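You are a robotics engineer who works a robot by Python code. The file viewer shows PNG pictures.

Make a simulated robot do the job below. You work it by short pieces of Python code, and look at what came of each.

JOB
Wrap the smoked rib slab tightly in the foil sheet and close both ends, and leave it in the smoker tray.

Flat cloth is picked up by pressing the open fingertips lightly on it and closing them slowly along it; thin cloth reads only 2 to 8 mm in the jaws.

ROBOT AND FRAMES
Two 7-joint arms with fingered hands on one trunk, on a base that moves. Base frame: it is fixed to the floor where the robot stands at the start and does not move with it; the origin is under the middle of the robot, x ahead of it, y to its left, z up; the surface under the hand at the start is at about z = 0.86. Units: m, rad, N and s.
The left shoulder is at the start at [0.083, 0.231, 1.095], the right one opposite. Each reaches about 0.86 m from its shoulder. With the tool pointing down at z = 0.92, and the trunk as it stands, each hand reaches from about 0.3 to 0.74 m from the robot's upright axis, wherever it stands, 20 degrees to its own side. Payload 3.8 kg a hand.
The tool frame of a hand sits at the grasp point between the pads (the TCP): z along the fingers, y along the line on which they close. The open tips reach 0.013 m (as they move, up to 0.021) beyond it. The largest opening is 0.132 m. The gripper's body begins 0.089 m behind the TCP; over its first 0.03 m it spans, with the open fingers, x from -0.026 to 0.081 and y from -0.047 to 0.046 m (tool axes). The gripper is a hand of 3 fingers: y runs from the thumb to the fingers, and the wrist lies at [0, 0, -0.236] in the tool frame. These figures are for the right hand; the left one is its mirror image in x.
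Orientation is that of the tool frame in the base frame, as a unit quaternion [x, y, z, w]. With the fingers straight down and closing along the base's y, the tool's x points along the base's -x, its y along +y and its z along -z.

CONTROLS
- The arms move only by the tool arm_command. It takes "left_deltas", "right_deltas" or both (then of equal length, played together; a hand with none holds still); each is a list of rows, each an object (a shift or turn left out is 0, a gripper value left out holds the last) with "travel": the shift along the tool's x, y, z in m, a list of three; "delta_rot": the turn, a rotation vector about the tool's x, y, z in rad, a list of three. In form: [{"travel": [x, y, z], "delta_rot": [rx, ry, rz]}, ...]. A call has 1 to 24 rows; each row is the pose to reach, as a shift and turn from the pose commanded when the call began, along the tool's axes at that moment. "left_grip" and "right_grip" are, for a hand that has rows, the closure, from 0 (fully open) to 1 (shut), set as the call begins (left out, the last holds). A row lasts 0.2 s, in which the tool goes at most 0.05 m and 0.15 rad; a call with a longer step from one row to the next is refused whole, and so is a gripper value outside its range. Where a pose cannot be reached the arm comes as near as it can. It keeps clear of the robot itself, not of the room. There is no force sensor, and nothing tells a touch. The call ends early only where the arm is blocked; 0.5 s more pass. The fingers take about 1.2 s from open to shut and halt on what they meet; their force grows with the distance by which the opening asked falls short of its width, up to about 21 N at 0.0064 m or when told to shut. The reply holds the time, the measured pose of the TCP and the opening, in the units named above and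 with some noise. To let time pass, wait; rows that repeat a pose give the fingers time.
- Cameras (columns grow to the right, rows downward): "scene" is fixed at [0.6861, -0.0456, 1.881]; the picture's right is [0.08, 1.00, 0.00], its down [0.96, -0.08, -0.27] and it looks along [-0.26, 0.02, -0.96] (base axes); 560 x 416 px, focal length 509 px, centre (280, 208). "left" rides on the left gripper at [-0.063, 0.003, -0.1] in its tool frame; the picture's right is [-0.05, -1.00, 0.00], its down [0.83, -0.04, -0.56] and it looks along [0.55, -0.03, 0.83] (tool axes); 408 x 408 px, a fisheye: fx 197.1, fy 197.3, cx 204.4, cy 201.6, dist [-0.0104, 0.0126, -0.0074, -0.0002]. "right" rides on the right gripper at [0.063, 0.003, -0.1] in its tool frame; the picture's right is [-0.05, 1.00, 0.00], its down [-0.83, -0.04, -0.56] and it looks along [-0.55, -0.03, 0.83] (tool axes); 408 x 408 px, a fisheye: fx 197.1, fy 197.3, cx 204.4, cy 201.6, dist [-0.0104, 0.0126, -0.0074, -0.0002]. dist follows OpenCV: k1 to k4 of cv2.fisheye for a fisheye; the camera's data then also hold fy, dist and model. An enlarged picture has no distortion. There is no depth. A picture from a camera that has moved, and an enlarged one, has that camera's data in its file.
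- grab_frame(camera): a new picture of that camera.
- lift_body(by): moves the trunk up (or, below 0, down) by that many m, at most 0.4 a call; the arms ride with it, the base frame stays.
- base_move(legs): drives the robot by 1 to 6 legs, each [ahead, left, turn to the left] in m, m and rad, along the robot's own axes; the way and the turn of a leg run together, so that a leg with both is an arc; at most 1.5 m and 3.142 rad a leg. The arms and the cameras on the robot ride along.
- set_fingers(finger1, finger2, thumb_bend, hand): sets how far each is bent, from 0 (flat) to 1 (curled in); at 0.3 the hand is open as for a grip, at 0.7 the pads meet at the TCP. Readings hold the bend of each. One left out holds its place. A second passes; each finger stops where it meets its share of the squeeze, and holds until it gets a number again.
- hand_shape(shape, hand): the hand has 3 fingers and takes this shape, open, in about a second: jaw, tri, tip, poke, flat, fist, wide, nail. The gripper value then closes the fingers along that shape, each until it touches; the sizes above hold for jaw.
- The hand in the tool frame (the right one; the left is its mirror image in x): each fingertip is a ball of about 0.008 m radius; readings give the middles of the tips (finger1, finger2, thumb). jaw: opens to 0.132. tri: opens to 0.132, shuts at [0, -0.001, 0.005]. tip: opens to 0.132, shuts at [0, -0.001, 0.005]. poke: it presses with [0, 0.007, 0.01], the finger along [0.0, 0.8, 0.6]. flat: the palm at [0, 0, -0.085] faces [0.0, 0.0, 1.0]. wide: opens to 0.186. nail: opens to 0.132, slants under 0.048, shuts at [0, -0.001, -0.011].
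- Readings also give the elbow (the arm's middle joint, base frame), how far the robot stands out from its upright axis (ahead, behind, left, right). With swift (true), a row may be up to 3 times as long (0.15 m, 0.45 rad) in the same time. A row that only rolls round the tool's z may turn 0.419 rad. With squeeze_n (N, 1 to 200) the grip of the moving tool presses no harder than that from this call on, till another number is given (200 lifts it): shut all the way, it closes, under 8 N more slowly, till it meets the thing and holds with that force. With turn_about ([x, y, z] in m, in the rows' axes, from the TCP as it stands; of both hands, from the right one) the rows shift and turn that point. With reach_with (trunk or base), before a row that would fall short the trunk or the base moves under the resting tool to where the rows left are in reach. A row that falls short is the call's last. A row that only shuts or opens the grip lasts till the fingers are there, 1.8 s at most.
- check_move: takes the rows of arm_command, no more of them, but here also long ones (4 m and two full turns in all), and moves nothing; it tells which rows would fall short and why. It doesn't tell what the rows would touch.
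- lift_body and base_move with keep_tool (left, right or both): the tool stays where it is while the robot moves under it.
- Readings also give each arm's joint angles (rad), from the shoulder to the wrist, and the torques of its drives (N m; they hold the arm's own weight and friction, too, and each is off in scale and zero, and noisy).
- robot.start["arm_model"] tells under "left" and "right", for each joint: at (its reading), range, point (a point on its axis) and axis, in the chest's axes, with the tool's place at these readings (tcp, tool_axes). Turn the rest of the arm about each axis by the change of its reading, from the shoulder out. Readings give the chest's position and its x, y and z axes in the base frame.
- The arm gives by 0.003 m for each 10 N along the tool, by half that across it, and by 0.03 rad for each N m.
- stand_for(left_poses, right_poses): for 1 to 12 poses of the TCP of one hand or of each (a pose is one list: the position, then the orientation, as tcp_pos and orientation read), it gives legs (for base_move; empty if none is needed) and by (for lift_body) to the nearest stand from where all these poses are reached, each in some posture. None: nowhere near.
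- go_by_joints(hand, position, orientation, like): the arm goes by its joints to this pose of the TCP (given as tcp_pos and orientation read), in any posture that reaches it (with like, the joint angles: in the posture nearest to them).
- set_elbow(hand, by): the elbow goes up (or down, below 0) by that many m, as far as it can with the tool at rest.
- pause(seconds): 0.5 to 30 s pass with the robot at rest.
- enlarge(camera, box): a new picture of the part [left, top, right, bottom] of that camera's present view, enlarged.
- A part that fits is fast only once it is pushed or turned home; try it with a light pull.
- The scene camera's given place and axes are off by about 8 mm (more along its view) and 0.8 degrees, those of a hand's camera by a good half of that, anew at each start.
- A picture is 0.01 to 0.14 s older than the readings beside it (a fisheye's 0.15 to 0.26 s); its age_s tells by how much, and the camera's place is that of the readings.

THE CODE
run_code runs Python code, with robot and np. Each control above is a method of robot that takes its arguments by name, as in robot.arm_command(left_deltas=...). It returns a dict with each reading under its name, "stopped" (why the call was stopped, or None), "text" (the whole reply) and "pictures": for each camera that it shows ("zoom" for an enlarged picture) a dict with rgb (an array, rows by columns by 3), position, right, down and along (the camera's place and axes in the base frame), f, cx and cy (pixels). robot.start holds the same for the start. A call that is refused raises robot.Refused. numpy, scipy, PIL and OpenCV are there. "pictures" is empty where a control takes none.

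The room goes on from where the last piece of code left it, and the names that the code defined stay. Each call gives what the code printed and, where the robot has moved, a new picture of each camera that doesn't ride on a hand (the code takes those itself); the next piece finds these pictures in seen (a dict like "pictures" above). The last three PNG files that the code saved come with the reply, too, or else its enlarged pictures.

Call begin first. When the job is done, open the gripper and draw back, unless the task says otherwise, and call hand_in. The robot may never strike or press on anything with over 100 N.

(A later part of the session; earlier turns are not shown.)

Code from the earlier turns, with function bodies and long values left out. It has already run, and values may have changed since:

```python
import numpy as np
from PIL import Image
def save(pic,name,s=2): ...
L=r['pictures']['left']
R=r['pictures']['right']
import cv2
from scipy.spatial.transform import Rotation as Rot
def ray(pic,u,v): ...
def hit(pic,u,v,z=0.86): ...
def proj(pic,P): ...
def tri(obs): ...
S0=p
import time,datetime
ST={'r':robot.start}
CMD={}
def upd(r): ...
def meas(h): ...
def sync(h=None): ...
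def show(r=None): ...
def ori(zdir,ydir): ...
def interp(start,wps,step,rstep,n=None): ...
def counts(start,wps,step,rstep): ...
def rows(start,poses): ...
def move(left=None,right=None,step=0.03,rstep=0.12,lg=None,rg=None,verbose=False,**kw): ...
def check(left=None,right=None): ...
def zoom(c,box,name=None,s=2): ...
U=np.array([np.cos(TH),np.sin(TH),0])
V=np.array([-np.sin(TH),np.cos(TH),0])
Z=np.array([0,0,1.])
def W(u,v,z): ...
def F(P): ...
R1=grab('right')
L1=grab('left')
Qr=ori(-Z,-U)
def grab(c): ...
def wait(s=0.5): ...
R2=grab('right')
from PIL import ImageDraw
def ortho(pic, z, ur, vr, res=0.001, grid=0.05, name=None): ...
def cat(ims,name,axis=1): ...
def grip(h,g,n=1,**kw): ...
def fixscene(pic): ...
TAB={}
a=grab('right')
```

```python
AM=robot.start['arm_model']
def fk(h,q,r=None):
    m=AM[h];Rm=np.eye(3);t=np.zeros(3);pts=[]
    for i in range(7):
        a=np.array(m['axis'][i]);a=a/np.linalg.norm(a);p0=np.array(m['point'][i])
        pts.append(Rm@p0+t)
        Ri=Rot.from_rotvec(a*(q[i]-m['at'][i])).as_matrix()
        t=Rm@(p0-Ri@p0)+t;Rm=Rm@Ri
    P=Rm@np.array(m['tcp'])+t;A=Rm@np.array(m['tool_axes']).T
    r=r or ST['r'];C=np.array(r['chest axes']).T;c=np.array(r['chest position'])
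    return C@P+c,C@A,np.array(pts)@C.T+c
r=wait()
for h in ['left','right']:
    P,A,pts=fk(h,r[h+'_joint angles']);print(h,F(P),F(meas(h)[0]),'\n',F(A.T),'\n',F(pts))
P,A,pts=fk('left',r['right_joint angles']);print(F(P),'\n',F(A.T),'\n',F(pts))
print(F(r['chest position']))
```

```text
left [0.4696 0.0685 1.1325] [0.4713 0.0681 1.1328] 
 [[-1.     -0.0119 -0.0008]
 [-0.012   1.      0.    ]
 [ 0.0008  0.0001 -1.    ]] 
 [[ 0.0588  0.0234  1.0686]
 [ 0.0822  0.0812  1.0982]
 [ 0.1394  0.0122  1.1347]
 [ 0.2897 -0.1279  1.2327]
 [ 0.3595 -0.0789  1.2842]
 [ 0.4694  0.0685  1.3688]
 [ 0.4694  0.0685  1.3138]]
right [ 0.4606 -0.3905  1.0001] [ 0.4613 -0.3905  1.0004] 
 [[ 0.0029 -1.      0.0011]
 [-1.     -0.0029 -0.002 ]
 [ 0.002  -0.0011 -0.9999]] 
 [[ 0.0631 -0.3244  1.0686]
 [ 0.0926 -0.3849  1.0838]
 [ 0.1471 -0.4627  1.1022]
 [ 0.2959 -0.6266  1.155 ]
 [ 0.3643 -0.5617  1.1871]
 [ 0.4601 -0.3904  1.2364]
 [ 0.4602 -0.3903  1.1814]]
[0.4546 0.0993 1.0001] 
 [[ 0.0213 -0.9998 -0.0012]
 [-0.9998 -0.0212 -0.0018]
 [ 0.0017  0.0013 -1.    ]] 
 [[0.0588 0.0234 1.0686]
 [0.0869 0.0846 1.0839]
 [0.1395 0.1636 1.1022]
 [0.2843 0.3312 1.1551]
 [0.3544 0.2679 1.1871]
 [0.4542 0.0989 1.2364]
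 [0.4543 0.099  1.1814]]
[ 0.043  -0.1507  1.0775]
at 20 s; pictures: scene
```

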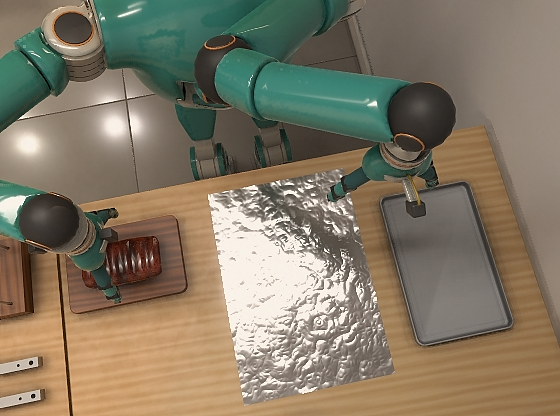

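```python
r=upd(robot.base_move(legs=[[0.0,-0.15,-0.015]],keep_tool='right')); sync(); show()
qr=[1.936, 1.414, -1.0, 1.948, -1.258, 1.817, 1.058]
P,A,pts=fk('left',qr);print(F(P),F(pts))
ql=np.array(r['left_joint angles'])
for s in np.linspace(0,1,8):
    P,A,pts=fk('left',ql+(np.array(qr)-ql)*s);print(F(P),F(pts[3]),F(pts[5]))
```

```text
t 24.0 stopped None
left [ 0.4806 -0.0359  1.1332] err [0. 0. 0.] z [ 0.0001 -0.002  -1.    ] y [-0.1078  0.9942 -0.002 ] w 0.1318 elb [0.3193, -0.247, 1.2344]
right [ 0.5003 -0.3374  0.999 ] err [0. 0. 0.] z [ 0.0001 -0.0028 -1.    ] y [-0.9945 -0.1045  0.0001] w 0.132 elb [0.4495, -0.6222, 1.1588]
base [0.0336, -0.2994, 0.108] out [0.556, 0.28, 0.314, 0.428] chest [0.0771, -0.2951, 1.0802]
[ 0.4598 -0.0581  1.0039] [[ 0.0628 -0.1279  1.0714]
 [ 0.0917 -0.0672  1.0868]
 [ 0.1455  0.0111  1.1053]
 [ 0.2928  0.1763  1.1585]
 [ 0.3618  0.112   1.1907]
 [ 0.4588 -0.0586  1.2402]
 [ 0.4591 -0.0584  1.1852]]
[ 0.4745 -0.089   1.1331] [ 0.2918 -0.2831  1.2342] [ 0.4749 -0.0893  1.3695]
[0.4871 0.148  1.255 ] [ 0.3355 -0.218   1.2473] [0.4033 0.0104 1.428 ]
[0.3365 0.2829 1.4536] [ 0.366  -0.1478  1.2468] [0.3198 0.0477 1.4684]
[0.1607 0.1754 1.6404] [ 0.382  -0.0765  1.2359] [0.263  0.0231 1.4914]
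[ 0.154  -0.1062  1.6882] [ 0.3834 -0.0068  1.218 ] [ 0.2602 -0.037   1.4887]
[ 0.3308 -0.3148  1.5243] [0.3696 0.0599 1.1965] [ 0.3129 -0.092   1.4477]
[ 0.4912 -0.2755  1.2303] [0.3396 0.1219 1.1753] [ 0.3942 -0.105   1.3621]
[ 0.4598 -0.0581  1.0039] [0.2928 0.1763 1.1585] [ 0.4588 -0.0586  1.2402]
at 24 s; pictures: scene
```

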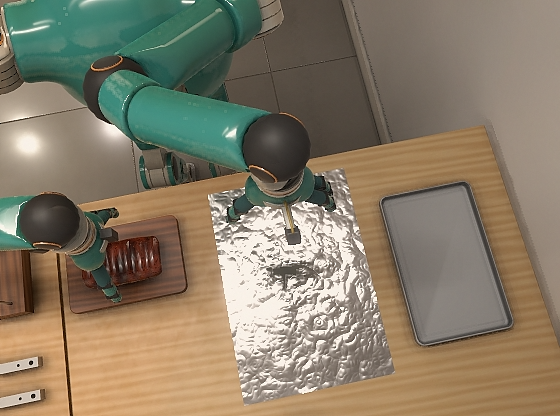

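```python
Ql=ori(-Z,U)
def gj(h,P,Q,like=None):
    a=dict(hand=h,position=[float(x) for x in P],orientation=[float(x) for x in Q.as_quat()])
    if like is not None:a['like']=[float(x) for x in like]
    r=upd(robot.go_by_joints(**a)); sync(h)
    if not r['stopped'] and np.linalg.norm(CMD[h][0]-P)<0.004: CMD[h]=(np.array(P,float),Q)
    return r
Ql=ori(-Z,-U)
try:
    r=gj('left',W(0.50,-0.06,1.04),Ql,qr);show();print(r['left_joint angles'])
except robot.Refused as e: print('refused',e)
```

```text
refused it found no way there; nothing moved
at 24 s; pictures: scene
```

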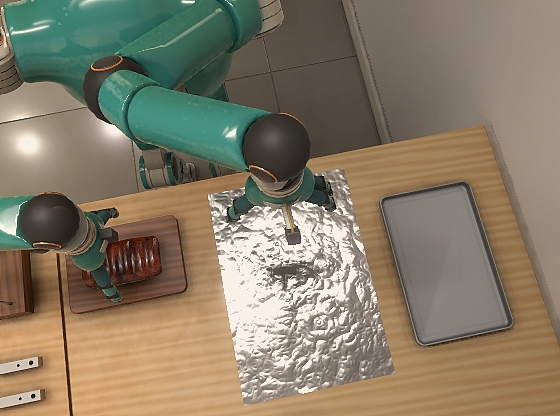

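```python
q0=np.array(ST['r']['left_joint angles'])
qa=q0.copy();qa[5]=-1.0
qb=q0.copy();qb[5]=0.0;qb[4]=-1.6
qc=np.array([2.3,0.3,0.6,1.7,-1.0,0.3,0.8])
qd=np.array([2.1,0.9,-0.4,1.8,-0.9,1.0,0.9])
qe=np.array([2.0,1.35,-0.9,1.85,-1.2,1.85,1.05])
path=[q0,qa,qb,qc,qd,qe]
for a,b in zip(path[:-1],path[1:]):
    for s in (0.5,1):
        P,A,pts=fk('left',a+(b-a)*s);print(F(P),F(pts[3]),F(pts[5]))
```

```text
[0.5437 0.0007 1.162 ] [ 0.2918 -0.2831  1.2342] [ 0.4749 -0.0893  1.3695]
[0.596  0.0685 1.2417] [ 0.2918 -0.2831  1.2342] [ 0.4749 -0.0893  1.3695]
[0.6367 0.0824 1.3549] [ 0.2918 -0.2831  1.2342] [ 0.4749 -0.0893  1.3695]
[0.6062 0.0809 1.4678] [ 0.2918 -0.2831  1.2342] [ 0.4749 -0.0893  1.3695]
[0.3852 0.1663 1.608 ] [ 0.3529 -0.2056  1.2279] [0.3969 0.0047 1.4359]
[0.2225 0.0238 1.6755] [ 0.3924 -0.1229  1.1991] [ 0.3364 -0.0142  1.4719]
[ 0.1843 -0.2326  1.6013] [ 0.3979 -0.0363  1.1914] [ 0.3143 -0.0811  1.4749]
[ 0.3195 -0.3655  1.3734] [0.3814 0.0482 1.1761] [ 0.374  -0.1384  1.4096]
[ 0.4352 -0.2808  1.1896] [0.3506 0.1082 1.1722] [ 0.4194 -0.1157  1.358 ]
[ 0.4707 -0.0899  1.0597] [0.3068 0.1607 1.1689] [ 0.4586 -0.0641  1.2944]
at 24 s; pictures: none, as the robot has not moved
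```

```python
from scipy.optimize import least_squares
rng=np.array(AM['left']['range'])
path=[q0,qa]
for s in np.linspace(0.15,0.9,6):
    qn=qa+(qe-qa)*s
    qn[5]=-1.0+2.85*s
    def res(q):
        P,A,pts=fk('left',q)
        return np.r_[(F(P)-np.array([0.62,-0.02,1.26-0.15*s]))*10,(q-qn)*np.array([0.3,1,1,0.3,0.5,2,1])]
    q=least_squares(res,qn,bounds=(rng[:,0]+0.1,rng[:,1]-0.1)).x;path.append(q)
path.append(qe)
for a,b in zip(path[:-1],path[1:]):
    for s in (0.5,1):
        P,A,pts=fk('left',a+(b-a)*s);print(F(P),F(pts[3]),F(pts[5]))
    print(b)
```

```text
[0.5437 0.0007 1.162 ] [ 0.2918 -0.2831  1.2342] [ 0.4749 -0.0893  1.3695]
[0.596  0.0685 1.2417] [ 0.2918 -0.2831  1.2342] [ 0.4749 -0.0893  1.3695]
[ 2.71  -0.239  1.698  1.613 -2.018 -1.     0.653]
[0.6236 0.0391 1.2441] [ 0.2735 -0.2933  1.2439] [ 0.4724 -0.1018  1.3588]
[0.644  0.0069 1.2488] [ 0.2543 -0.3032  1.2519] [ 0.4691 -0.1182  1.3469]
[ 2.8671 -0.3014  1.9583  1.6838 -1.8255 -0.7268  0.7125]
[0.5772 0.1917 1.2754] [ 0.3681 -0.2331  1.055 ] [ 0.5007 -0.0263  1.2255]
[ 0.6295 -0.0081  1.2223] [ 0.2881 -0.1426  0.8346] [ 0.4912 -0.0829  1.0458]
[ 1.1615 -0.0954  0.4356  1.9067 -1.8023 -0.1001  0.7721]
[ 0.6274 -0.0049  1.2192] [ 0.2807 -0.0556  0.816 ] [ 0.4815 -0.0136  1.0335]
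[ 0.6228 -0.0176  1.1961] [0.2581 0.0305 0.8162] [0.4635 0.0444 1.033 ]
[ 0.9217  0.4015  0.3815  1.9447 -1.6271  0.3027  0.8317]
[ 0.6295 -0.0271  1.1866] [0.2581 0.0866 0.8441] [0.4647 0.0856 1.0602]
[ 0.6272 -0.0259  1.1718] [0.2525 0.1369 0.8811] [0.4608 0.1235 1.0952]
[ 0.9104  0.7912  0.3773  1.8397 -1.4614  0.7048  0.8912]
[ 0.6385 -0.0667  1.1591] [0.2774 0.1748 0.967 ] [0.4904 0.1173 1.1688]
[ 0.6331 -0.0293  1.1477] [0.2695 0.2031 1.0542] [0.4942 0.138  1.2404]
[ 1.2826  1.3176 -0.0751  1.5557 -1.2778  1.1809  0.9508]
[ 0.6321 -0.0409  1.1283] [0.2924 0.1871 1.0964] [0.5162 0.1028 1.2758]
[ 0.6224 -0.023   1.1247] [0.3022 0.1725 1.142 ] [0.5259 0.0771 1.3159]
[ 1.824   1.354  -0.6358  1.3994 -1.3754  1.5812  1.0103]
[ 0.549  -0.0739  1.0937] [0.3051 0.1665 1.1553] [0.498  0.0004 1.3122]
[ 0.4707 -0.0899  1.0597] [0.3068 0.1607 1.1689] [ 0.4586 -0.0641  1.2944]
[ 2.    1.35 -0.9   1.85 -1.2   1.85  1.05]
at 24 s; pictures: none, as the robot has not moved
```

```python
N=9
def pen(q):
    P,A,pts=fk('left',q);P=F(P);e=F(pts[3]);w=F(pts[5])
    h=lambda x:max(0,x)
    return [h(1.12-e[2]),h(0.5-P[0]),h(P[0]-0.78),h(P[2]-1.5),h(1.1-P[2]),h(P[1]-0.12),h(-0.17-P[1]),h(w[1]-0.15)]
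def res(x):
    Qs=np.vstack([qa,x.reshape(N,7),qe])
    return np.r_[np.diff(Qs,axis=0).ravel(),60*np.array([pen(q) for q in Qs[1:-1]]).ravel()]
x0=np.linspace(qa,qe,N+2)[1:-1].ravel()
sol=least_squares(res,x0,bounds=(np.tile(rng[:,0]+0.1,N),np.tile(rng[:,1]-0.1,N)),max_nfev=25)
path=[q0,qa]+list(sol.x.reshape(N,7))+[qe]
for q in path:
    P,A,pts=fk('left',q);print(F(P),F(pts[3]),F(pts[5]),q.round(2))
```

```text
[ 0.4745 -0.089   1.1331] [ 0.2918 -0.2831  1.2342] [ 0.4749 -0.0893  1.3695] [ 2.71 -0.24  1.7   1.61 -2.02 -2.    0.65]
[0.596  0.0685 1.2417] [ 0.2918 -0.2831  1.2342] [ 0.4749 -0.0893  1.3695] [ 2.71 -0.24  1.7   1.61 -2.02 -1.    0.65]
[0.5926 0.1201 1.3905] [ 0.3345 -0.2514  1.2062] [ 0.4664 -0.0787  1.4115] [ 2.51 -0.14  1.28  1.52 -1.84 -0.82  0.69]
[0.5794 0.1201 1.4838] [ 0.3718 -0.2152  1.1617] [ 0.4796 -0.0792  1.4052] [ 2.3  -0.04  0.96  1.48 -1.74 -0.61  0.73]
[0.5996 0.12   1.499 ] [ 0.3912 -0.186   1.1261] [ 0.5089 -0.0541  1.3672] [ 2.16  0.03  0.9   1.47 -1.67 -0.37  0.77]
[0.6546 0.12   1.5001] [ 0.4015 -0.1577  1.1197] [ 0.5547 -0.0063  1.3271] [ 2.13  0.11  1.04  1.34 -1.63  0.03  0.81]
[0.6285 0.1202 1.5016] [ 0.4129 -0.0986  1.1172] [0.5593 0.1082 1.2759] [ 2.09  0.28  1.25  1.28 -1.74  0.83  0.85]
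[ 0.5106 -0.1272  1.5007] [0.381  0.0747 1.1189] [0.4121 0.0703 1.4162] [ 1.88  0.88  0.26  1.57 -1.58  1.15  0.89]
[ 0.5079 -0.1661  1.4427] [0.3537 0.1168 1.1354] [0.3902 0.0377 1.4214] [ 1.88  1.06  0.02  1.67 -1.49  1.18  0.93]
[ 0.5266 -0.1701  1.3422] [0.3296 0.1422 1.1532] [0.3961 0.0132 1.4146] [ 1.91  1.2  -0.21  1.7  -1.41  1.36  0.97]
[ 0.5144 -0.1653  1.1913] [0.3203 0.149  1.1636] [ 0.4232 -0.0408  1.3704] [ 1.96  1.27 -0.53  1.78 -1.3   1.6   1.01]
[ 0.4707 -0.0899  1.0597] [0.3068 0.1607 1.1689] [ 0.4586 -0.0641  1.2944] [ 2.    1.35 -0.9   1.85 -1.2   1.85  1.05]
at 24 s; pictures: none, as the robot has not moved
```

```python
for q in path[1:]:
    P,A,pts=fk('left',q)
    try:
        r=gj('left',P,Rot.from_matrix(A),q)
    except robot.Refused as e:
        print('refused',e);break
    qq=np.array(r['left_joint angles']);print(r['stopped'],qq,F(r['left_elbow']),F(r['left_tcp_pos']))
    if r['stopped'] or np.abs(qq-q).max()>0.6: break
show()
```

```text
None [ 2.653 -0.239  1.611  1.606 -1.96  -1.056  0.628] [ 0.2995 -0.2813  1.2196] [0.5963 0.0689 1.2428]
None [ 2.536 -0.15   1.332  1.517 -1.892 -0.785  0.717] [ 0.3301 -0.2564  1.2135] [0.593  0.1204 1.3898]
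None [ 2.351 -0.073  1.065  1.484 -1.829 -0.536  0.759] [ 0.3579 -0.2289  1.1742] [0.577  0.1209 1.4889]
None [ 2.229  0.033  0.941  1.445 -1.714 -0.342  0.773] [ 0.3877 -0.1902  1.1319] [0.5972 0.122  1.5027]
None [ 2.71   0.086  2.042  1.34  -1.997  0.703  0.363] [ 0.3388 -0.1982  1.2603] [0.6629 0.1213 1.4812]
t 33.7 stopped None
left [0.6456 0.1933 1.4812] err [-0.0006  0.0003  0.0021] z [0.3736 0.5792 0.7245] y [-0.7549 -0.2641  0.6003] w 0.1318 elb [0.3585, -0.1598, 1.2603]
right [ 0.5001 -0.3373  0.9991] err [-0.0002  0.0001  0.0001] z [ 0.0016 -0.0042 -1.    ] y [-0.9942 -0.1073 -0.0012] w 0.132 elb [0.4463, -0.6236, 1.16]
base [0.0336, -0.2995, 0.108] out [0.734, 0.28, 0.453, 0.428] chest [0.0771, -0.296, 1.0736]
at 34 s; pictures: scene
```

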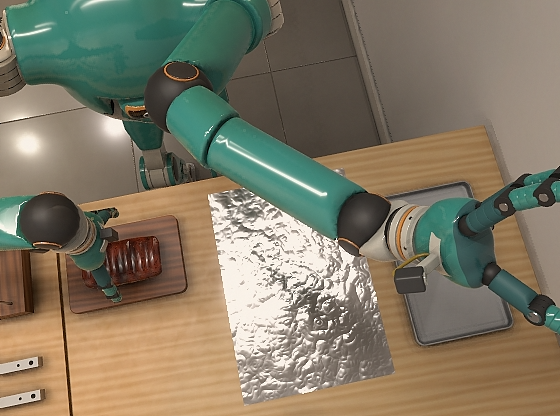

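```python
for q in path[6:]:
    P,A,pts=fk('left',q)
    try:
        r=gj('left',P,Rot.from_matrix(A),q)
    except robot.Refused as e:
        print('refused',e);continue
    qq=np.array(r['left_joint angles']);print(r['stopped'],qq,F(r['left_elbow']),F(r['left_tcp_pos']))
    if r['stopped']: break
show()
```

```text
None [ 2.618  0.318  2.049  1.283 -2.358  1.347  0.553] [ 0.3653 -0.1227  1.2503] [0.6328 0.1196 1.4905]
None [ 2.384  1.616 -1.1    1.588 -0.143  0.461  0.115] [0.2274 0.1947 1.212 ] [ 0.5194 -0.1274  1.4857]
None [ 1.923  1.105 -0.031  1.637 -1.454  1.15   0.923] [0.3489 0.1214 1.1245] [ 0.5154 -0.1663  1.4274]
None [ 1.888  1.201 -0.201  1.698 -1.414  1.363  0.963] [0.3338 0.145  1.1291] [ 0.5363 -0.169   1.3136]
None [ 1.833  1.243 -0.475  1.808 -1.344  1.593  1.   ] [0.3202 0.1517 1.1479] [ 0.5191 -0.1641  1.1687]
None [ 1.958  1.344 -0.869  1.859 -1.216  1.854  1.056] [0.301  0.1649 1.1782] [ 0.4686 -0.0895  1.0736]
t 47.9 stopped None
left [ 0.4756 -0.0375  1.0736] err [ 0.0004 -0.0004 -0.0001] z [ 0.0818 -0.1027 -0.9913] y [-0.9938 -0.0831 -0.0734] w 0.1318 elb [0.2811, 0.1969, 1.1782]
right [ 0.5003 -0.3372  0.9986] err [ 0.      0.0002 -0.0004] z [ 0.0015 -0.0013 -1.    ] y [-0.9942 -0.1073 -0.0013] w 0.132 elb [0.4457, -0.6219, 1.1561]
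base [0.0336, -0.2995, 0.108] out [0.55, 0.28, 0.537, 0.428] chest [0.0739, -0.2956, 1.0924]
at 48 s; pictures: scene
```

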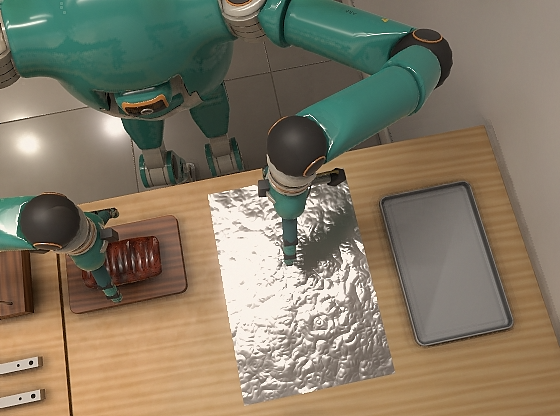

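```python
move(left=[(W(0.45,-0.08,1.0),Ql)],right=[(W(0.449,-0.407,0.95),Qr)])
move(right=[(W(0.449,-0.407,0.893),Qr)],step=0.015);show()
a=grab('right');b=grab('left');save(a,'a.png');save(b,'b.png')
print(ST['r']['right_joint torques'])
```

```text
t 50.1 stopped None
left [ 0.4558 -0.0283  1.0033] err [-0.0003  0.0018  0.0033] z [ 0.0043 -0.0012 -1.    ] y [-0.9936 -0.113  -0.0042] w 0.1318 elb [0.2775, 0.2034, 1.1691]
right [ 0.4905 -0.3567  0.8937] err [-0.0005 -0.0014  0.0007] z [ 0.0003 -0.0056 -1.    ] y [-0.9942 -0.1073  0.0003] w 0.132 elb [0.4444, -0.6479, 1.1151]
base [0.0336, -0.2995, 0.108] out [0.531, 0.28, 0.538, 0.452] chest [0.0732, -0.2962, 1.0899]
[14.09, 5.47, 8.32, -0.07, -0.11, 0.0, -0.07]
at 50 s; pictures: scene, a.png, b.png
```

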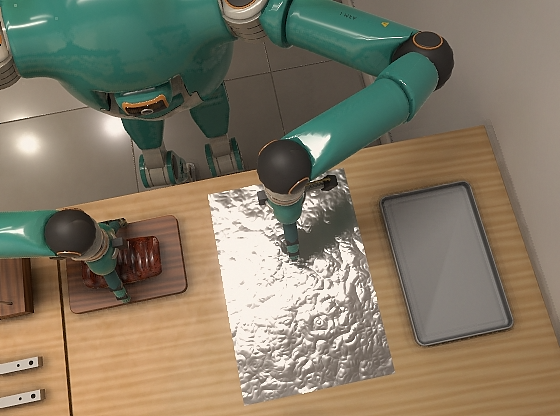

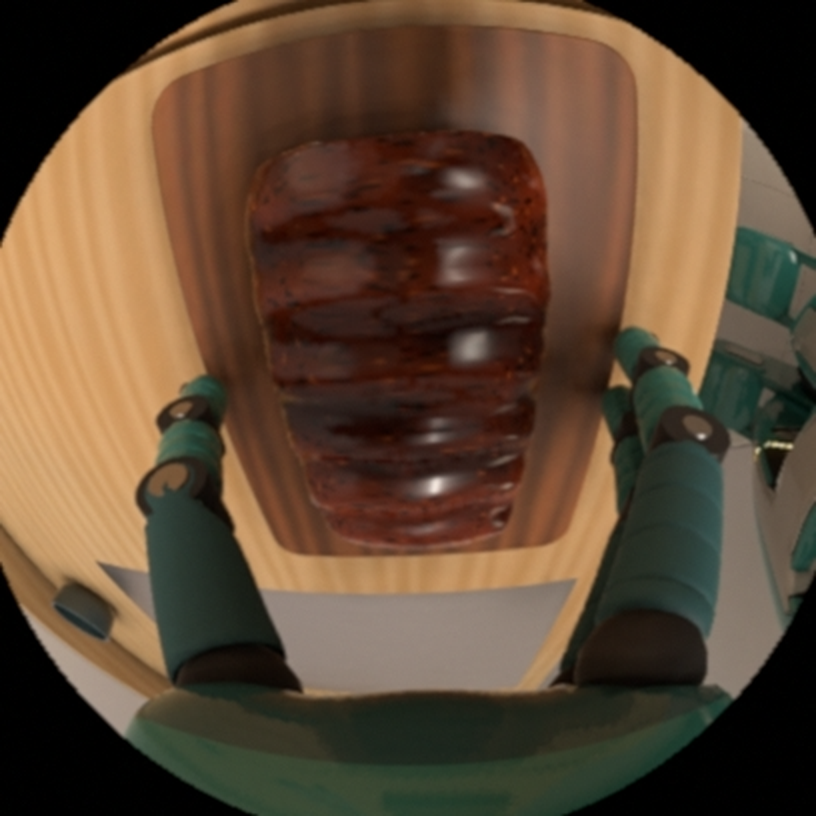

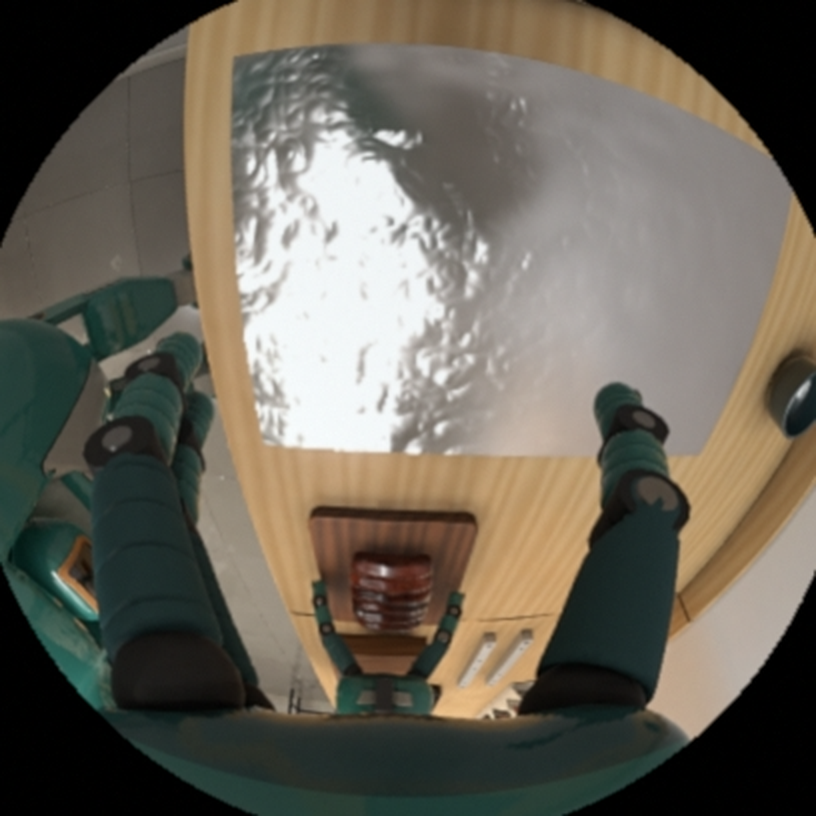

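```python
for z in (0.895,0.905): print(F(hit(a,200,66,z)),F(hit(a,208,273,z)),F(hit(a,135,175,z)),F(hit(a,272,175,z)))
print(F(hit(b,117,28)),F(hit(b,132,222)),F(hit(b,348,228)))
move(right=[(W(0.449,-0.405,0.893),Qr)])
r=grip('right',1.0,2);print(r['right_grip_width'],r['right_fingertips'])
move(right=[(W(0.449,-0.405,0.93),Qr)],step=0.01);show()
a=grab('right');b=grab('left');save(a,'a.png');save(b,'b.png')
```

```text
[ 0.4466 -0.4805  0.895 ] [ 0.4497 -0.3319  0.895 ] [ 0.488  -0.4249  0.895 ] [ 0.4086 -0.4205  0.895 ]
[ 0.4464 -0.4794  0.905 ] [ 0.4492 -0.3458  0.905 ] [ 0.4837 -0.4294  0.905 ] [ 0.4122 -0.4255  0.905 ]
[0.3383 0.0661 0.86  ] [ 0.3369 -0.226   0.86  ] [ 0.7574 -0.2288  0.86  ]
0.0746 [[0.0114, 0.0436, 0.0051], [-0.0122, 0.0446, 0.0054], [-0.0001, -0.0503, 0.0041]]
t 54.7 stopped None
left [ 0.4561 -0.0283  1.0031] err [0.     0.0018 0.0031] z [ 0.0043 -0.0012 -1.    ] y [-0.9936 -0.113  -0.0042] w 0.1318 elb [0.2775, 0.2034, 1.1691]
right [ 0.4911 -0.3536  0.9311] err [ 0.0004 -0.0003  0.0011] z [ 0.0002 -0.0028 -1.    ] y [-0.9942 -0.1073  0.0002] w 0.0742 elb [0.4385, -0.6452, 1.1348]
base [0.0336, -0.2995, 0.108] out [0.531, 0.28, 0.538, 0.45] chest [0.0733, -0.2962, 1.09]
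at 55 s; pictures: scene, a.png, b.png
```

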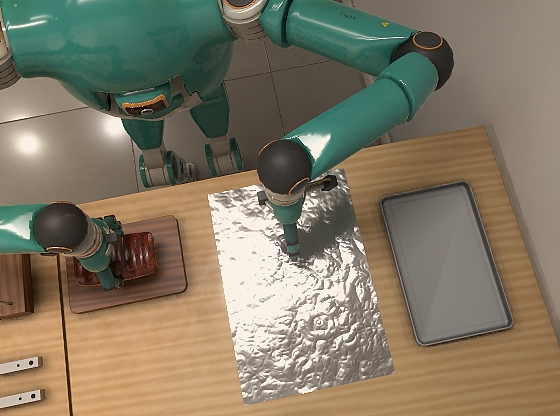

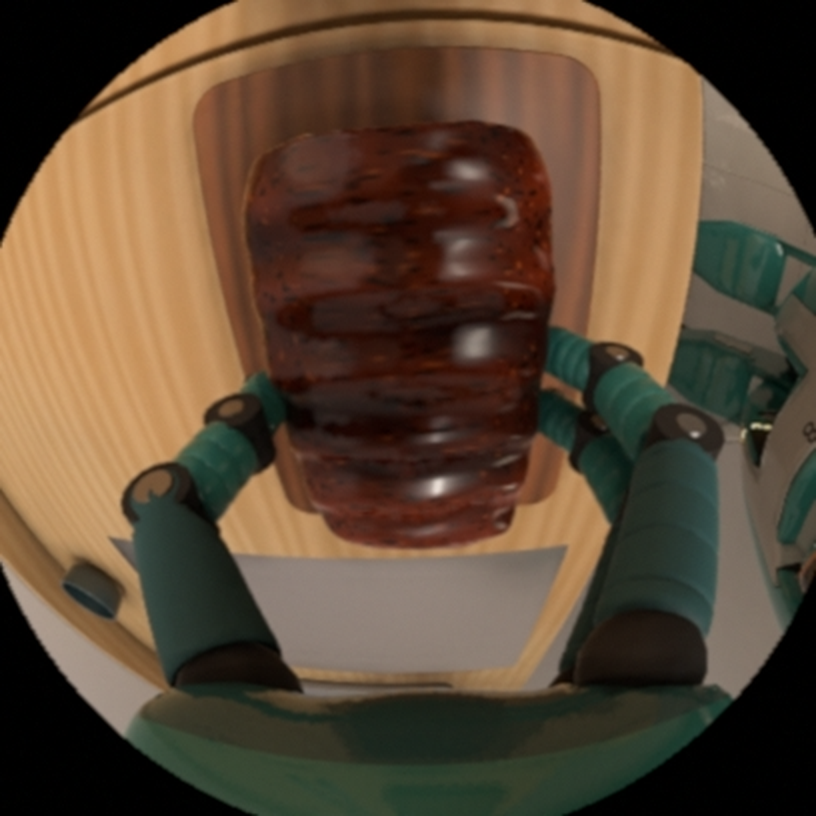

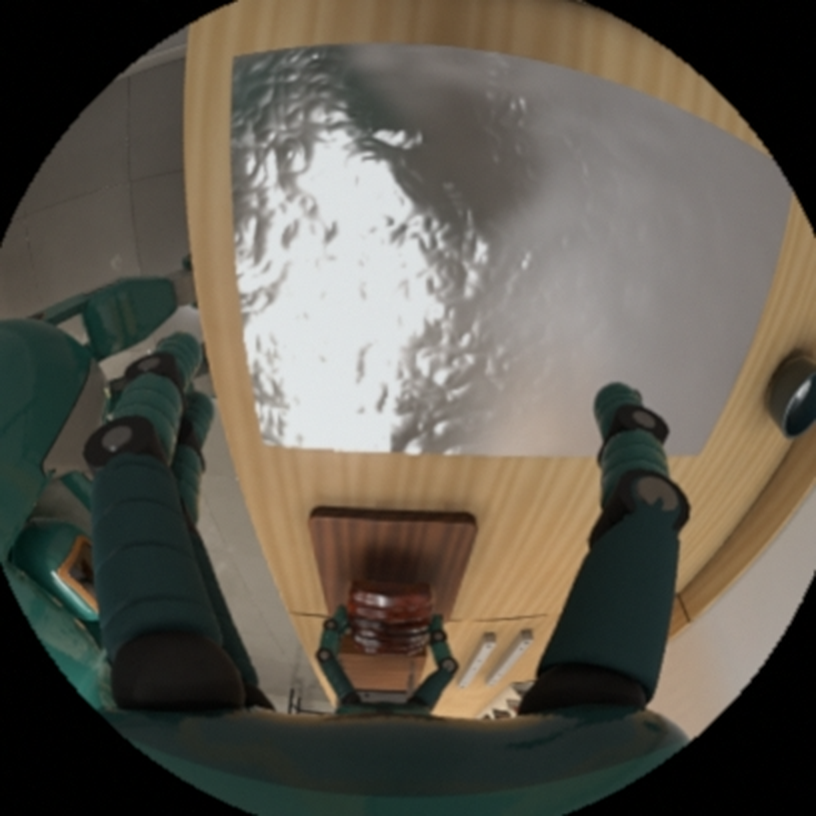

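```python
def tiltV(a,ydir=-1): # tool z tilted by a (deg) toward +V (negative: toward -V), closing along U
    a=np.radians(a); return ori(-Z*np.cos(a)+V*np.sin(a),ydir*U)
move(left=[(W(0.45,-0.13,0.93),tiltV(-45))],right=[(W(0.449,-0.36,1.035),Qr)],step=0.02);show()
b=grab('left');print(F(b['position']))
q=proj(b,W(0.449,-0.29,1.035))[0];print(q)
z=zoom('left',[q[0]-60,q[1]-60,q[0]+60,q[1]+60],'b.png');save(b,'a.png')
```

```text
t 56.6 stopped None
left [ 0.4609 -0.0802  0.9304] err [-0.0006 -0.0004  0.0004] z [ 0.071  -0.7037 -0.7069] y [-0.9943 -0.1061  0.0058] w 0.1318 elb [0.1963, 0.2524, 1.119]
right [ 0.4859 -0.3086  1.0359] err [ 0.0001 -0.      0.0009] z [-0.0012 -0.0043 -1.    ] y [-0.9942 -0.1073  0.0016] w 0.0742 elb [0.4444, -0.5966, 1.2012]
base [0.0336, -0.2994, 0.108] out [0.531, 0.28, 0.601, 0.4] chest [0.0731, -0.2948, 1.0957]
[ 0.4483 -0.0145  0.9585]
[196.0605 293.1621]
at 57 s; pictures: scene, b.png, a.png
```

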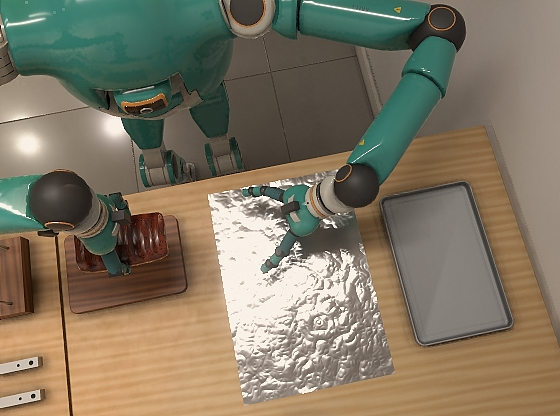

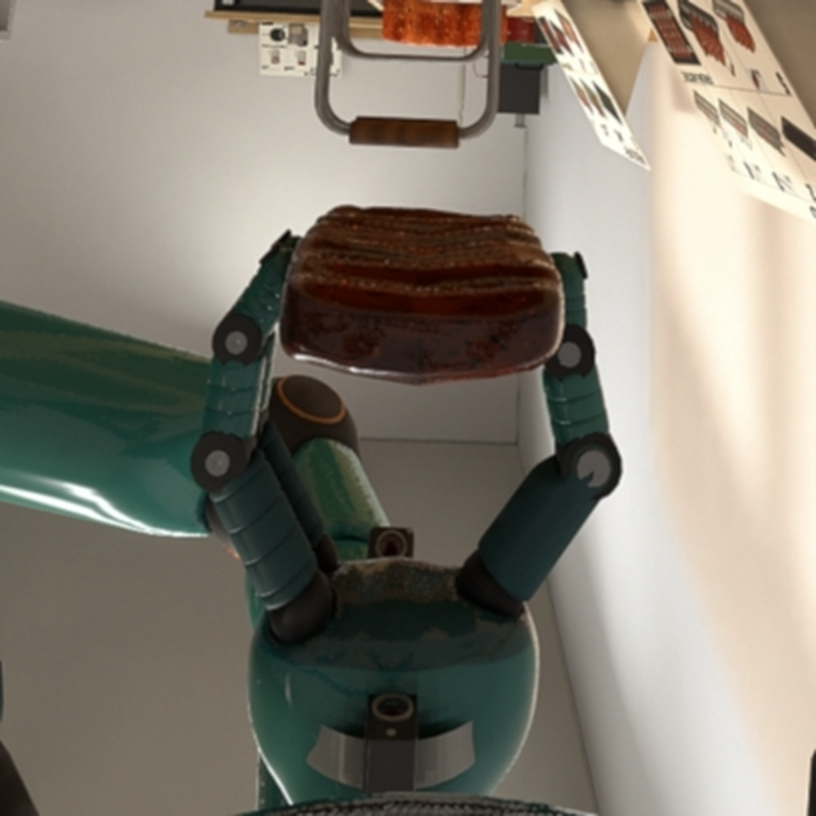

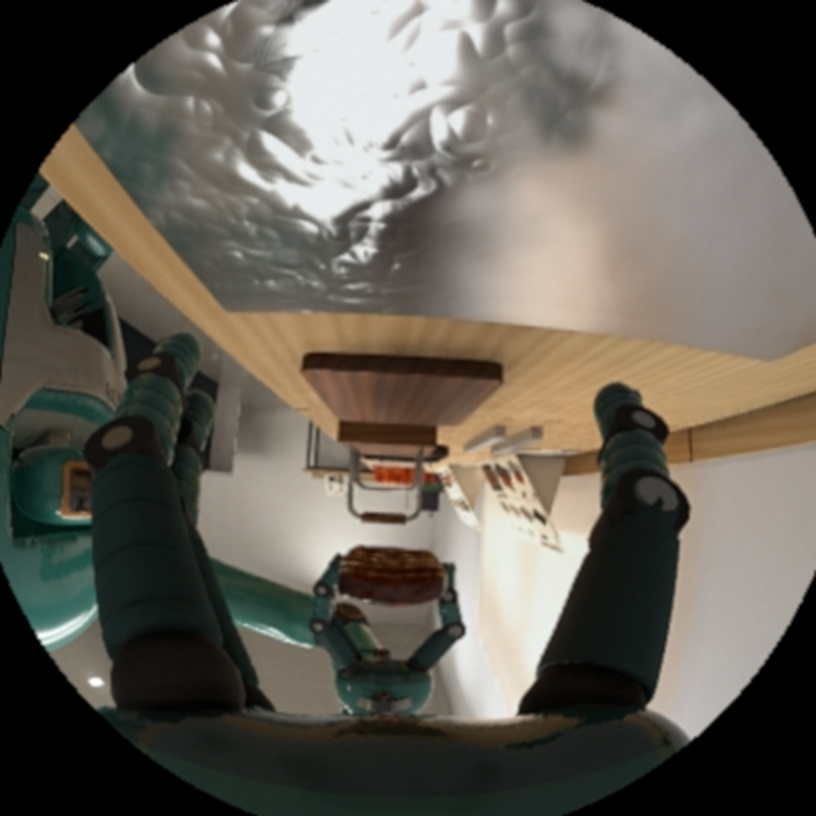

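```python
def hitv(pic,u,v,vv):
    w=F(ray(pic,u,v));o=F(pic['position']);return o+w*(vv-o[1])/w[1]
def hitu(pic,u,v,uu):
    w=F(ray(pic,u,v));o=F(pic['position']);return o+w*(uu-o[0])/w[0]
for px in [(410,383),(410,312),(282,330),(564,330),(300,360),(540,365)]:
    print(hitv(z,px[0]/2,px[1]/2,-0.288))
print(hitv(z,200,104,-0.43), hitv(z,287/2,235/2,-0.348),hitv(z,575/2,255/2,-0.36))
move(left=[(W(0.45,0.0,1.05),Ql)]);show()
```

```text
[ 0.4464 -0.288   1.0499]
[ 0.4455 -0.288   1.0324]
[ 0.4115 -0.288   1.0379]
[ 0.4873 -0.288   1.0356]
[ 0.4169 -0.288   1.0452]
[ 0.481  -0.288   1.0445]
[ 0.4378 -0.43    1.0306] [ 0.4028 -0.348   1.0261] [ 0.5009 -0.36    1.0318]
t 59.1 stopped None
left [0.4483 0.0494 1.0486] err [ 0.001   0.     -0.0014] z [ 0.0027  0.003  -1.    ] y [-0.9939 -0.1101 -0.003 ] w 0.1318 elb [0.2335, 0.2251, 1.1766]
right [ 0.4863 -0.3085  1.036 ] err [0.0005 0.0001 0.001 ] z [-0.0012 -0.0043 -1.    ] y [-0.9945 -0.1045  0.0016] w 0.0742 elb [0.4444, -0.5966, 1.2012]
base [0.0336, -0.2995, 0.108] out [0.532, 0.28, 0.57, 0.4] chest [0.0729, -0.2949, 1.0957]
at 59 s; pictures: scene
```

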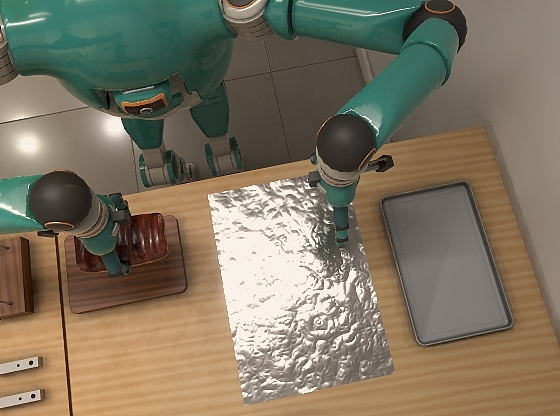

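```python
for v in (-0.2,-0.15,-0.11,-0.076):
    print(v,check(right=[(W(0.487,v,1.0),Qr),(W(0.487,v,0.885),Qr)]))
print(check(left=[(W(0.70,0.0,0.875),Ql)]))
print(check(left=[(W(0.36,0.0,0.875),Ql)]))
```

```text
-0.2 every row is in reach
right fingertips at the last pose, as now bent (base frame): [[0.463, -0.163, 0.881], [0.461, -0.139, 0.881], [0.555, -0.14, 0.882]]
-0.15 every row is in reach
right fingertips at the last pose, as now bent (base frame): [[0.458, -0.113, 0.881], [0.455, -0.089, 0.881], [0.55, -0.09, 0.882]]
-0.11 every row is in reach
right fingertips at the last pose, as now bent (base frame): [[0.453, -0.073, 0.881], [0.451, -0.049, 0.881], [0.545, -0.051, 0.882]]
-0.076 every row is in reach
right fingertips at the last pose, as now bent (base frame): [[0.449, -0.039, 0.881], [0.447, -0.015, 0.881], [0.542, -0.017, 0.882]]
every row is in reach
left fingertips at the last pose, as now bent (base frame): [[0.621, 0.081, 0.87], [0.623, 0.057, 0.87], [0.77, 0.085, 0.871]]
every row is in reach
left fingertips at the last pose, as now bent (base frame): [[0.283, 0.043, 0.87], [0.286, 0.019, 0.87], [0.432, 0.048, 0.871]]
at 59 s; pictures: scene
```

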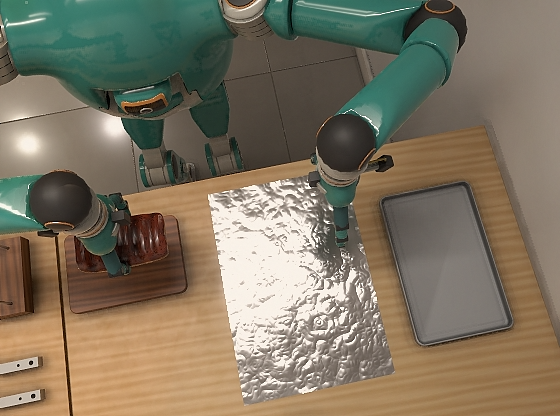

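```python
move(left=[(W(0.50,0.11,1.0),Ql)]);show()
move(right=[(W(0.487,-0.25,0.96),Qr),(W(0.487,-0.075,0.92),Qr)],step=0.02);show()
a=grab('right');b=grab('left');save(a,'a.png');save(b,'b.png')
cat([ortho(x,0.86,(0.28,0.82),(-0.3,0.15),0.001) for x in (a,b)],'c.png')
```

```text
t 60.5 stopped None
left [0.4841 0.1646 0.9995] err [-0.0008  0.0004 -0.0005] z [ 0.  0. -1.] y [-0.9939 -0.1101  0.    ] w 0.1318 elb [0.2067, 0.2401, 1.1597]
right [ 0.4864 -0.3085  1.036 ] err [0.0006 0.0001 0.001 ] z [-0.0012 -0.0043 -1.    ] y [-0.9945 -0.1045  0.0016] w 0.0742 elb [0.4444, -0.5966, 1.2012]
base [0.0336, -0.2994, 0.108] out [0.581, 0.28, 0.586, 0.4] chest [0.073, -0.2949, 1.0957]
t 64.1 stopped None
left [0.4839 0.1643 0.9998] err [-0.001   0.0001 -0.0002] z [ 0.0027  0.003  -1.    ] y [-0.9936 -0.1129 -0.003 ] w 0.1318 elb [0.2044, 0.2409, 1.1604]
right [ 0.4908 -0.0206  0.9191] err [-0.0015  0.0005 -0.0009] z [-0.001  -0.0071 -1.    ] y [-0.9945 -0.1045  0.0018] w 0.074 elb [0.3702, -0.2937, 1.1396]
base [0.0336, -0.2994, 0.108] out [0.58, 0.28, 0.586, 0.319] chest [0.0728, -0.2947, 1.0957]
at 64 s; pictures: scene, a.png, b.png, c.png
```

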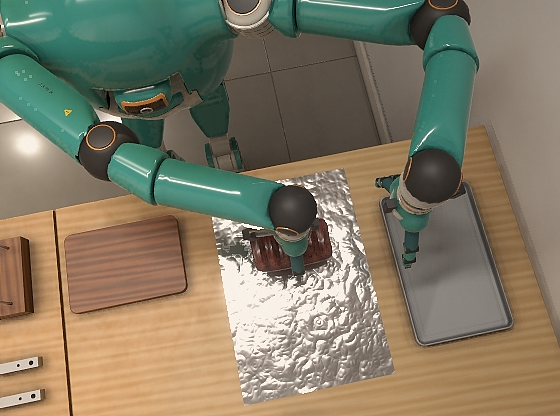

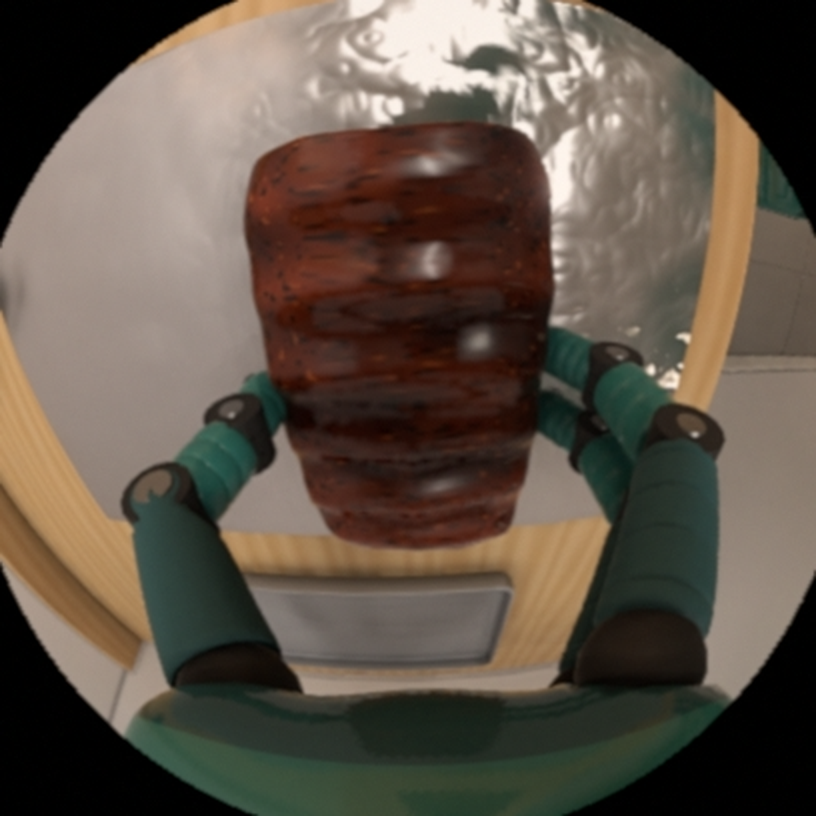

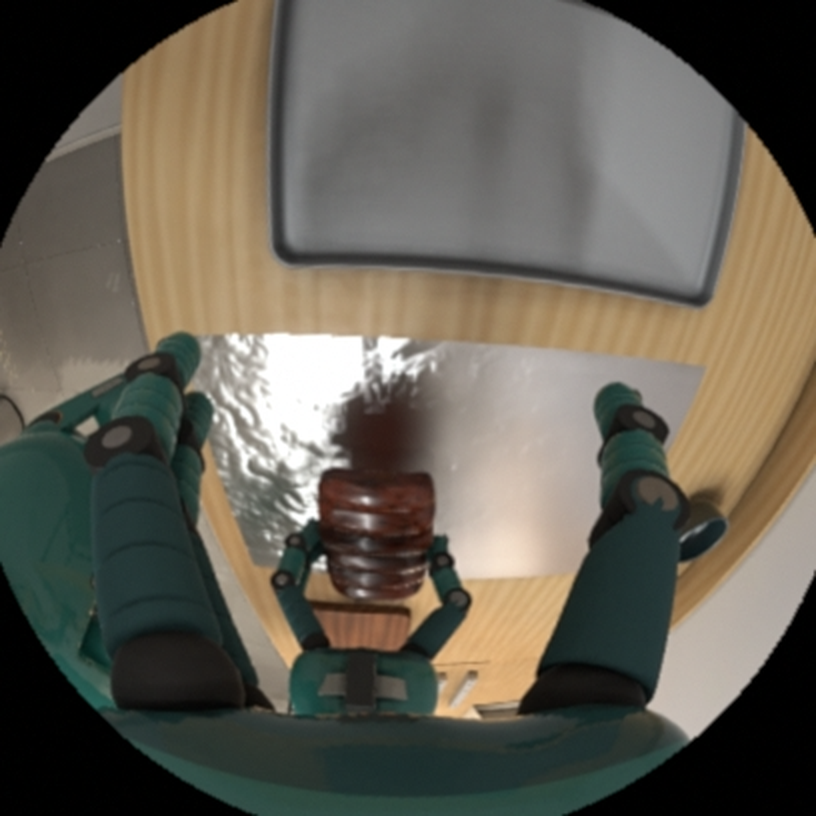

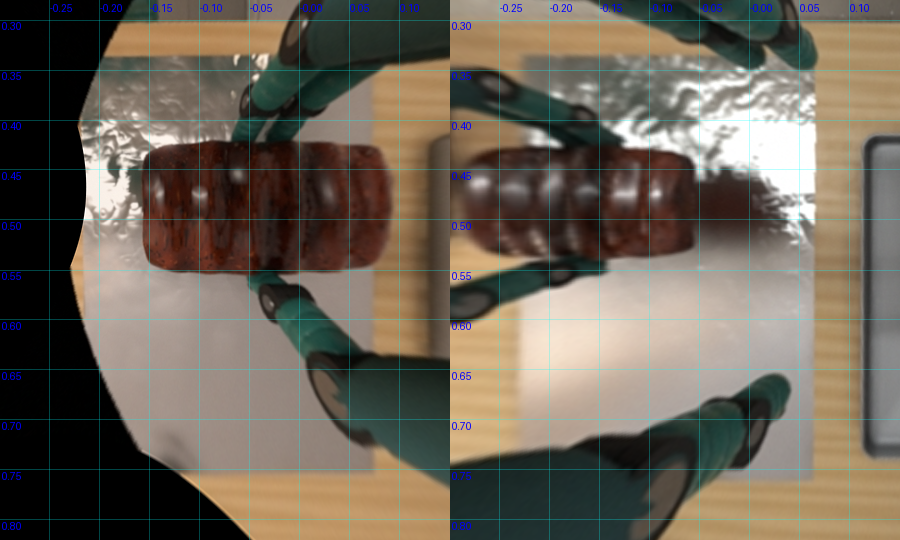

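```python
t0=time.time()
move(right=[(W(0.489,-0.071,0.895),Qr)],step=0.01)
for zz in (0.888,0.884,0.881):
    r=move(right=[(W(0.489,-0.071,zz),Qr)],step=0.004);print(F(r['right_tcp_pos']),r['right_joint torques'],r['right_grip_width'])
print(time.time()-t0)
r=grip('right',0.25,2);print(r['right_grip_width'])
move(right=[(W(0.489,-0.071,0.95),Qr),(W(0.47,-0.25,1.0),Qr)],step=0.02,rg=0.1);show()
print(time.time()-t0)
def scene(name='s.png',box=(170,150,420,416),s=2):
    z=fixscene(zoom('scene',box));
    if name: save(z,name,s)
    return z
a=grab('right');b=grab('left');cat([a,b],'a.png')
z=scene(None);ortho(z,0.875,(0.28,0.82),(-0.3,0.15),0.0006,name='c.png')
```

```text
[ 0.4886 -0.0716  0.889 ] [17.4, 10.29, 4.65, -0.34, -0.16, 0.02, -0.05] 0.074
[ 0.4889 -0.0717  0.8837] [17.17, 9.15, 4.58, -0.65, -0.12, 0.04, -0.11] 0.074
[ 0.4901 -0.0713  0.8819] [17.07, 8.82, 4.37, -0.7, -0.11, 0.02, -0.16] 0.074
15.704451560974121
0.0996
t 71.7 stopped None
left [0.4837 0.1642 0.9999] err [-0.0012 -0.     -0.0001] z [ 0.0027  0.003  -1.    ] y [-0.9936 -0.1129 -0.003 ] w 0.1318 elb [0.2044, 0.2409, 1.1604]
right [ 0.4944 -0.1981  1.0009] err [-0.0002 -0.0012  0.0009] z [ 0.0028  0.0002 -1.    ] y [-0.9942 -0.1073 -0.0028] w 0.1186 elb [0.4569, -0.4884, 1.1865]
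base [0.0336, -0.2995, 0.108] out [0.58, 0.28, 0.586, 0.311] chest [0.0727, -0.295, 1.0957]
35.86453676223755
at 72 s; pictures: scene, a.png, c.png
```

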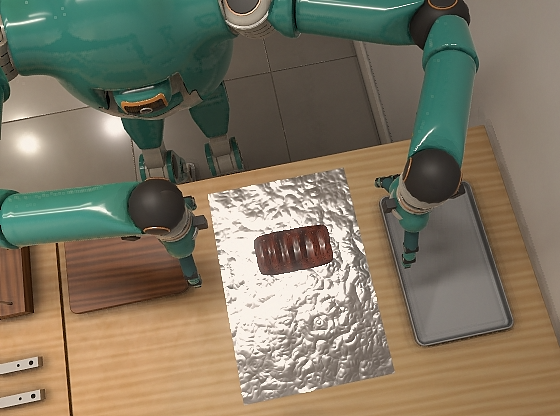

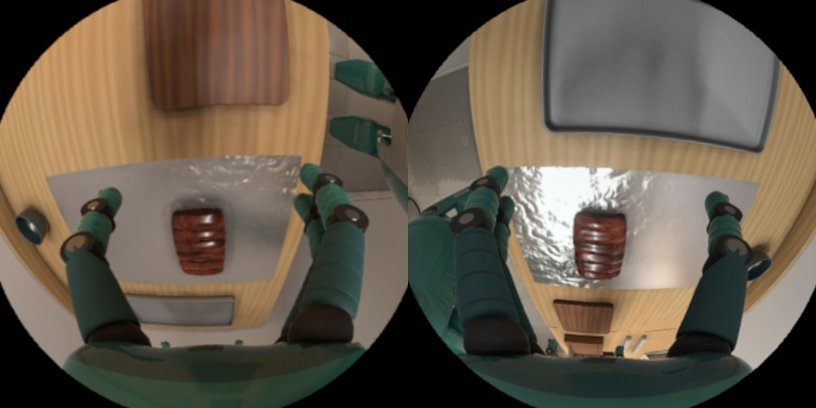

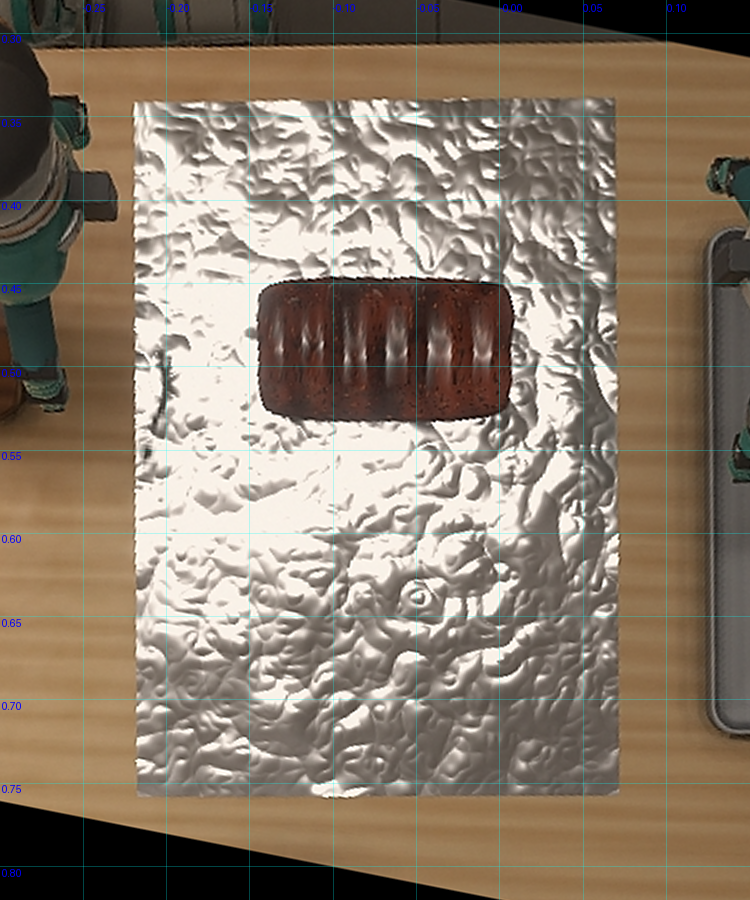

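```python
def tips(h):
    P,Q=meas(h);return F(P+Q.apply(np.array(ST['r'][h+'_fingertips'])))
move(right=[(W(0.64,-0.30,0.95),Qr),(W(0.64,-0.30,0.885),Qr)],rg=0.6)
for zz in (0.880,0.877,0.875,0.873,0.871,0.869):
    r=move(right=[(W(0.64,-0.30,zz),Qr)],step=0.004);print(zz,F(r['right_tcp_pos']),tips('right')[:,2],r['right_joint torques'],r['right_grip_width'],r['right_bend'])
move(right=[(W(0.64,-0.30,0.93),Qr)])
```

```text
0.88 [ 0.6387 -0.3012  0.8814] [0.8765 0.8766 0.8777] [19.18, 7.63, 5.4, 0.03, -0.09, 0.01, -0.07] 0.053 [0.54, 0.54, 0.54]
0.877 [ 0.6403 -0.3009  0.8772] [0.8723 0.8724 0.8735] [19.45, 6.83, 5.26, -0.09, -0.11, 0.02, -0.07] 0.053 [0.54, 0.54, 0.54]
0.875 [ 0.6396 -0.3     0.8762] [0.8713 0.8714 0.8725] [18.99, 6.43, 5.28, -0.23, -0.1, -0.01, -0.08] 0.053 [0.54, 0.54, 0.54]
0.873 [ 0.6395 -0.2995  0.873 ] [0.8681 0.8682 0.8693] [17.58, 7.43, 4.72, -0.1, -0.13, -0.05, -0.06] 0.0528 [0.54, 0.54, 0.54]
0.871 [ 0.6391 -0.2995  0.8728] [0.8679 0.868  0.8691] [16.94, 5.86, 4.34, -0.54, -0.14, 0.11, -0.17] 0.0532 [0.54, 0.54, 0.54]
0.869 [ 0.6391 -0.2995  0.8726] [0.8677 0.8678 0.8689] [15.01, 4.55, 3.22, -0.25, -0.05, 0.12, -0.17] 0.0532 [0.54, 0.54, 0.54]
at 79 s; pictures: scene
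```

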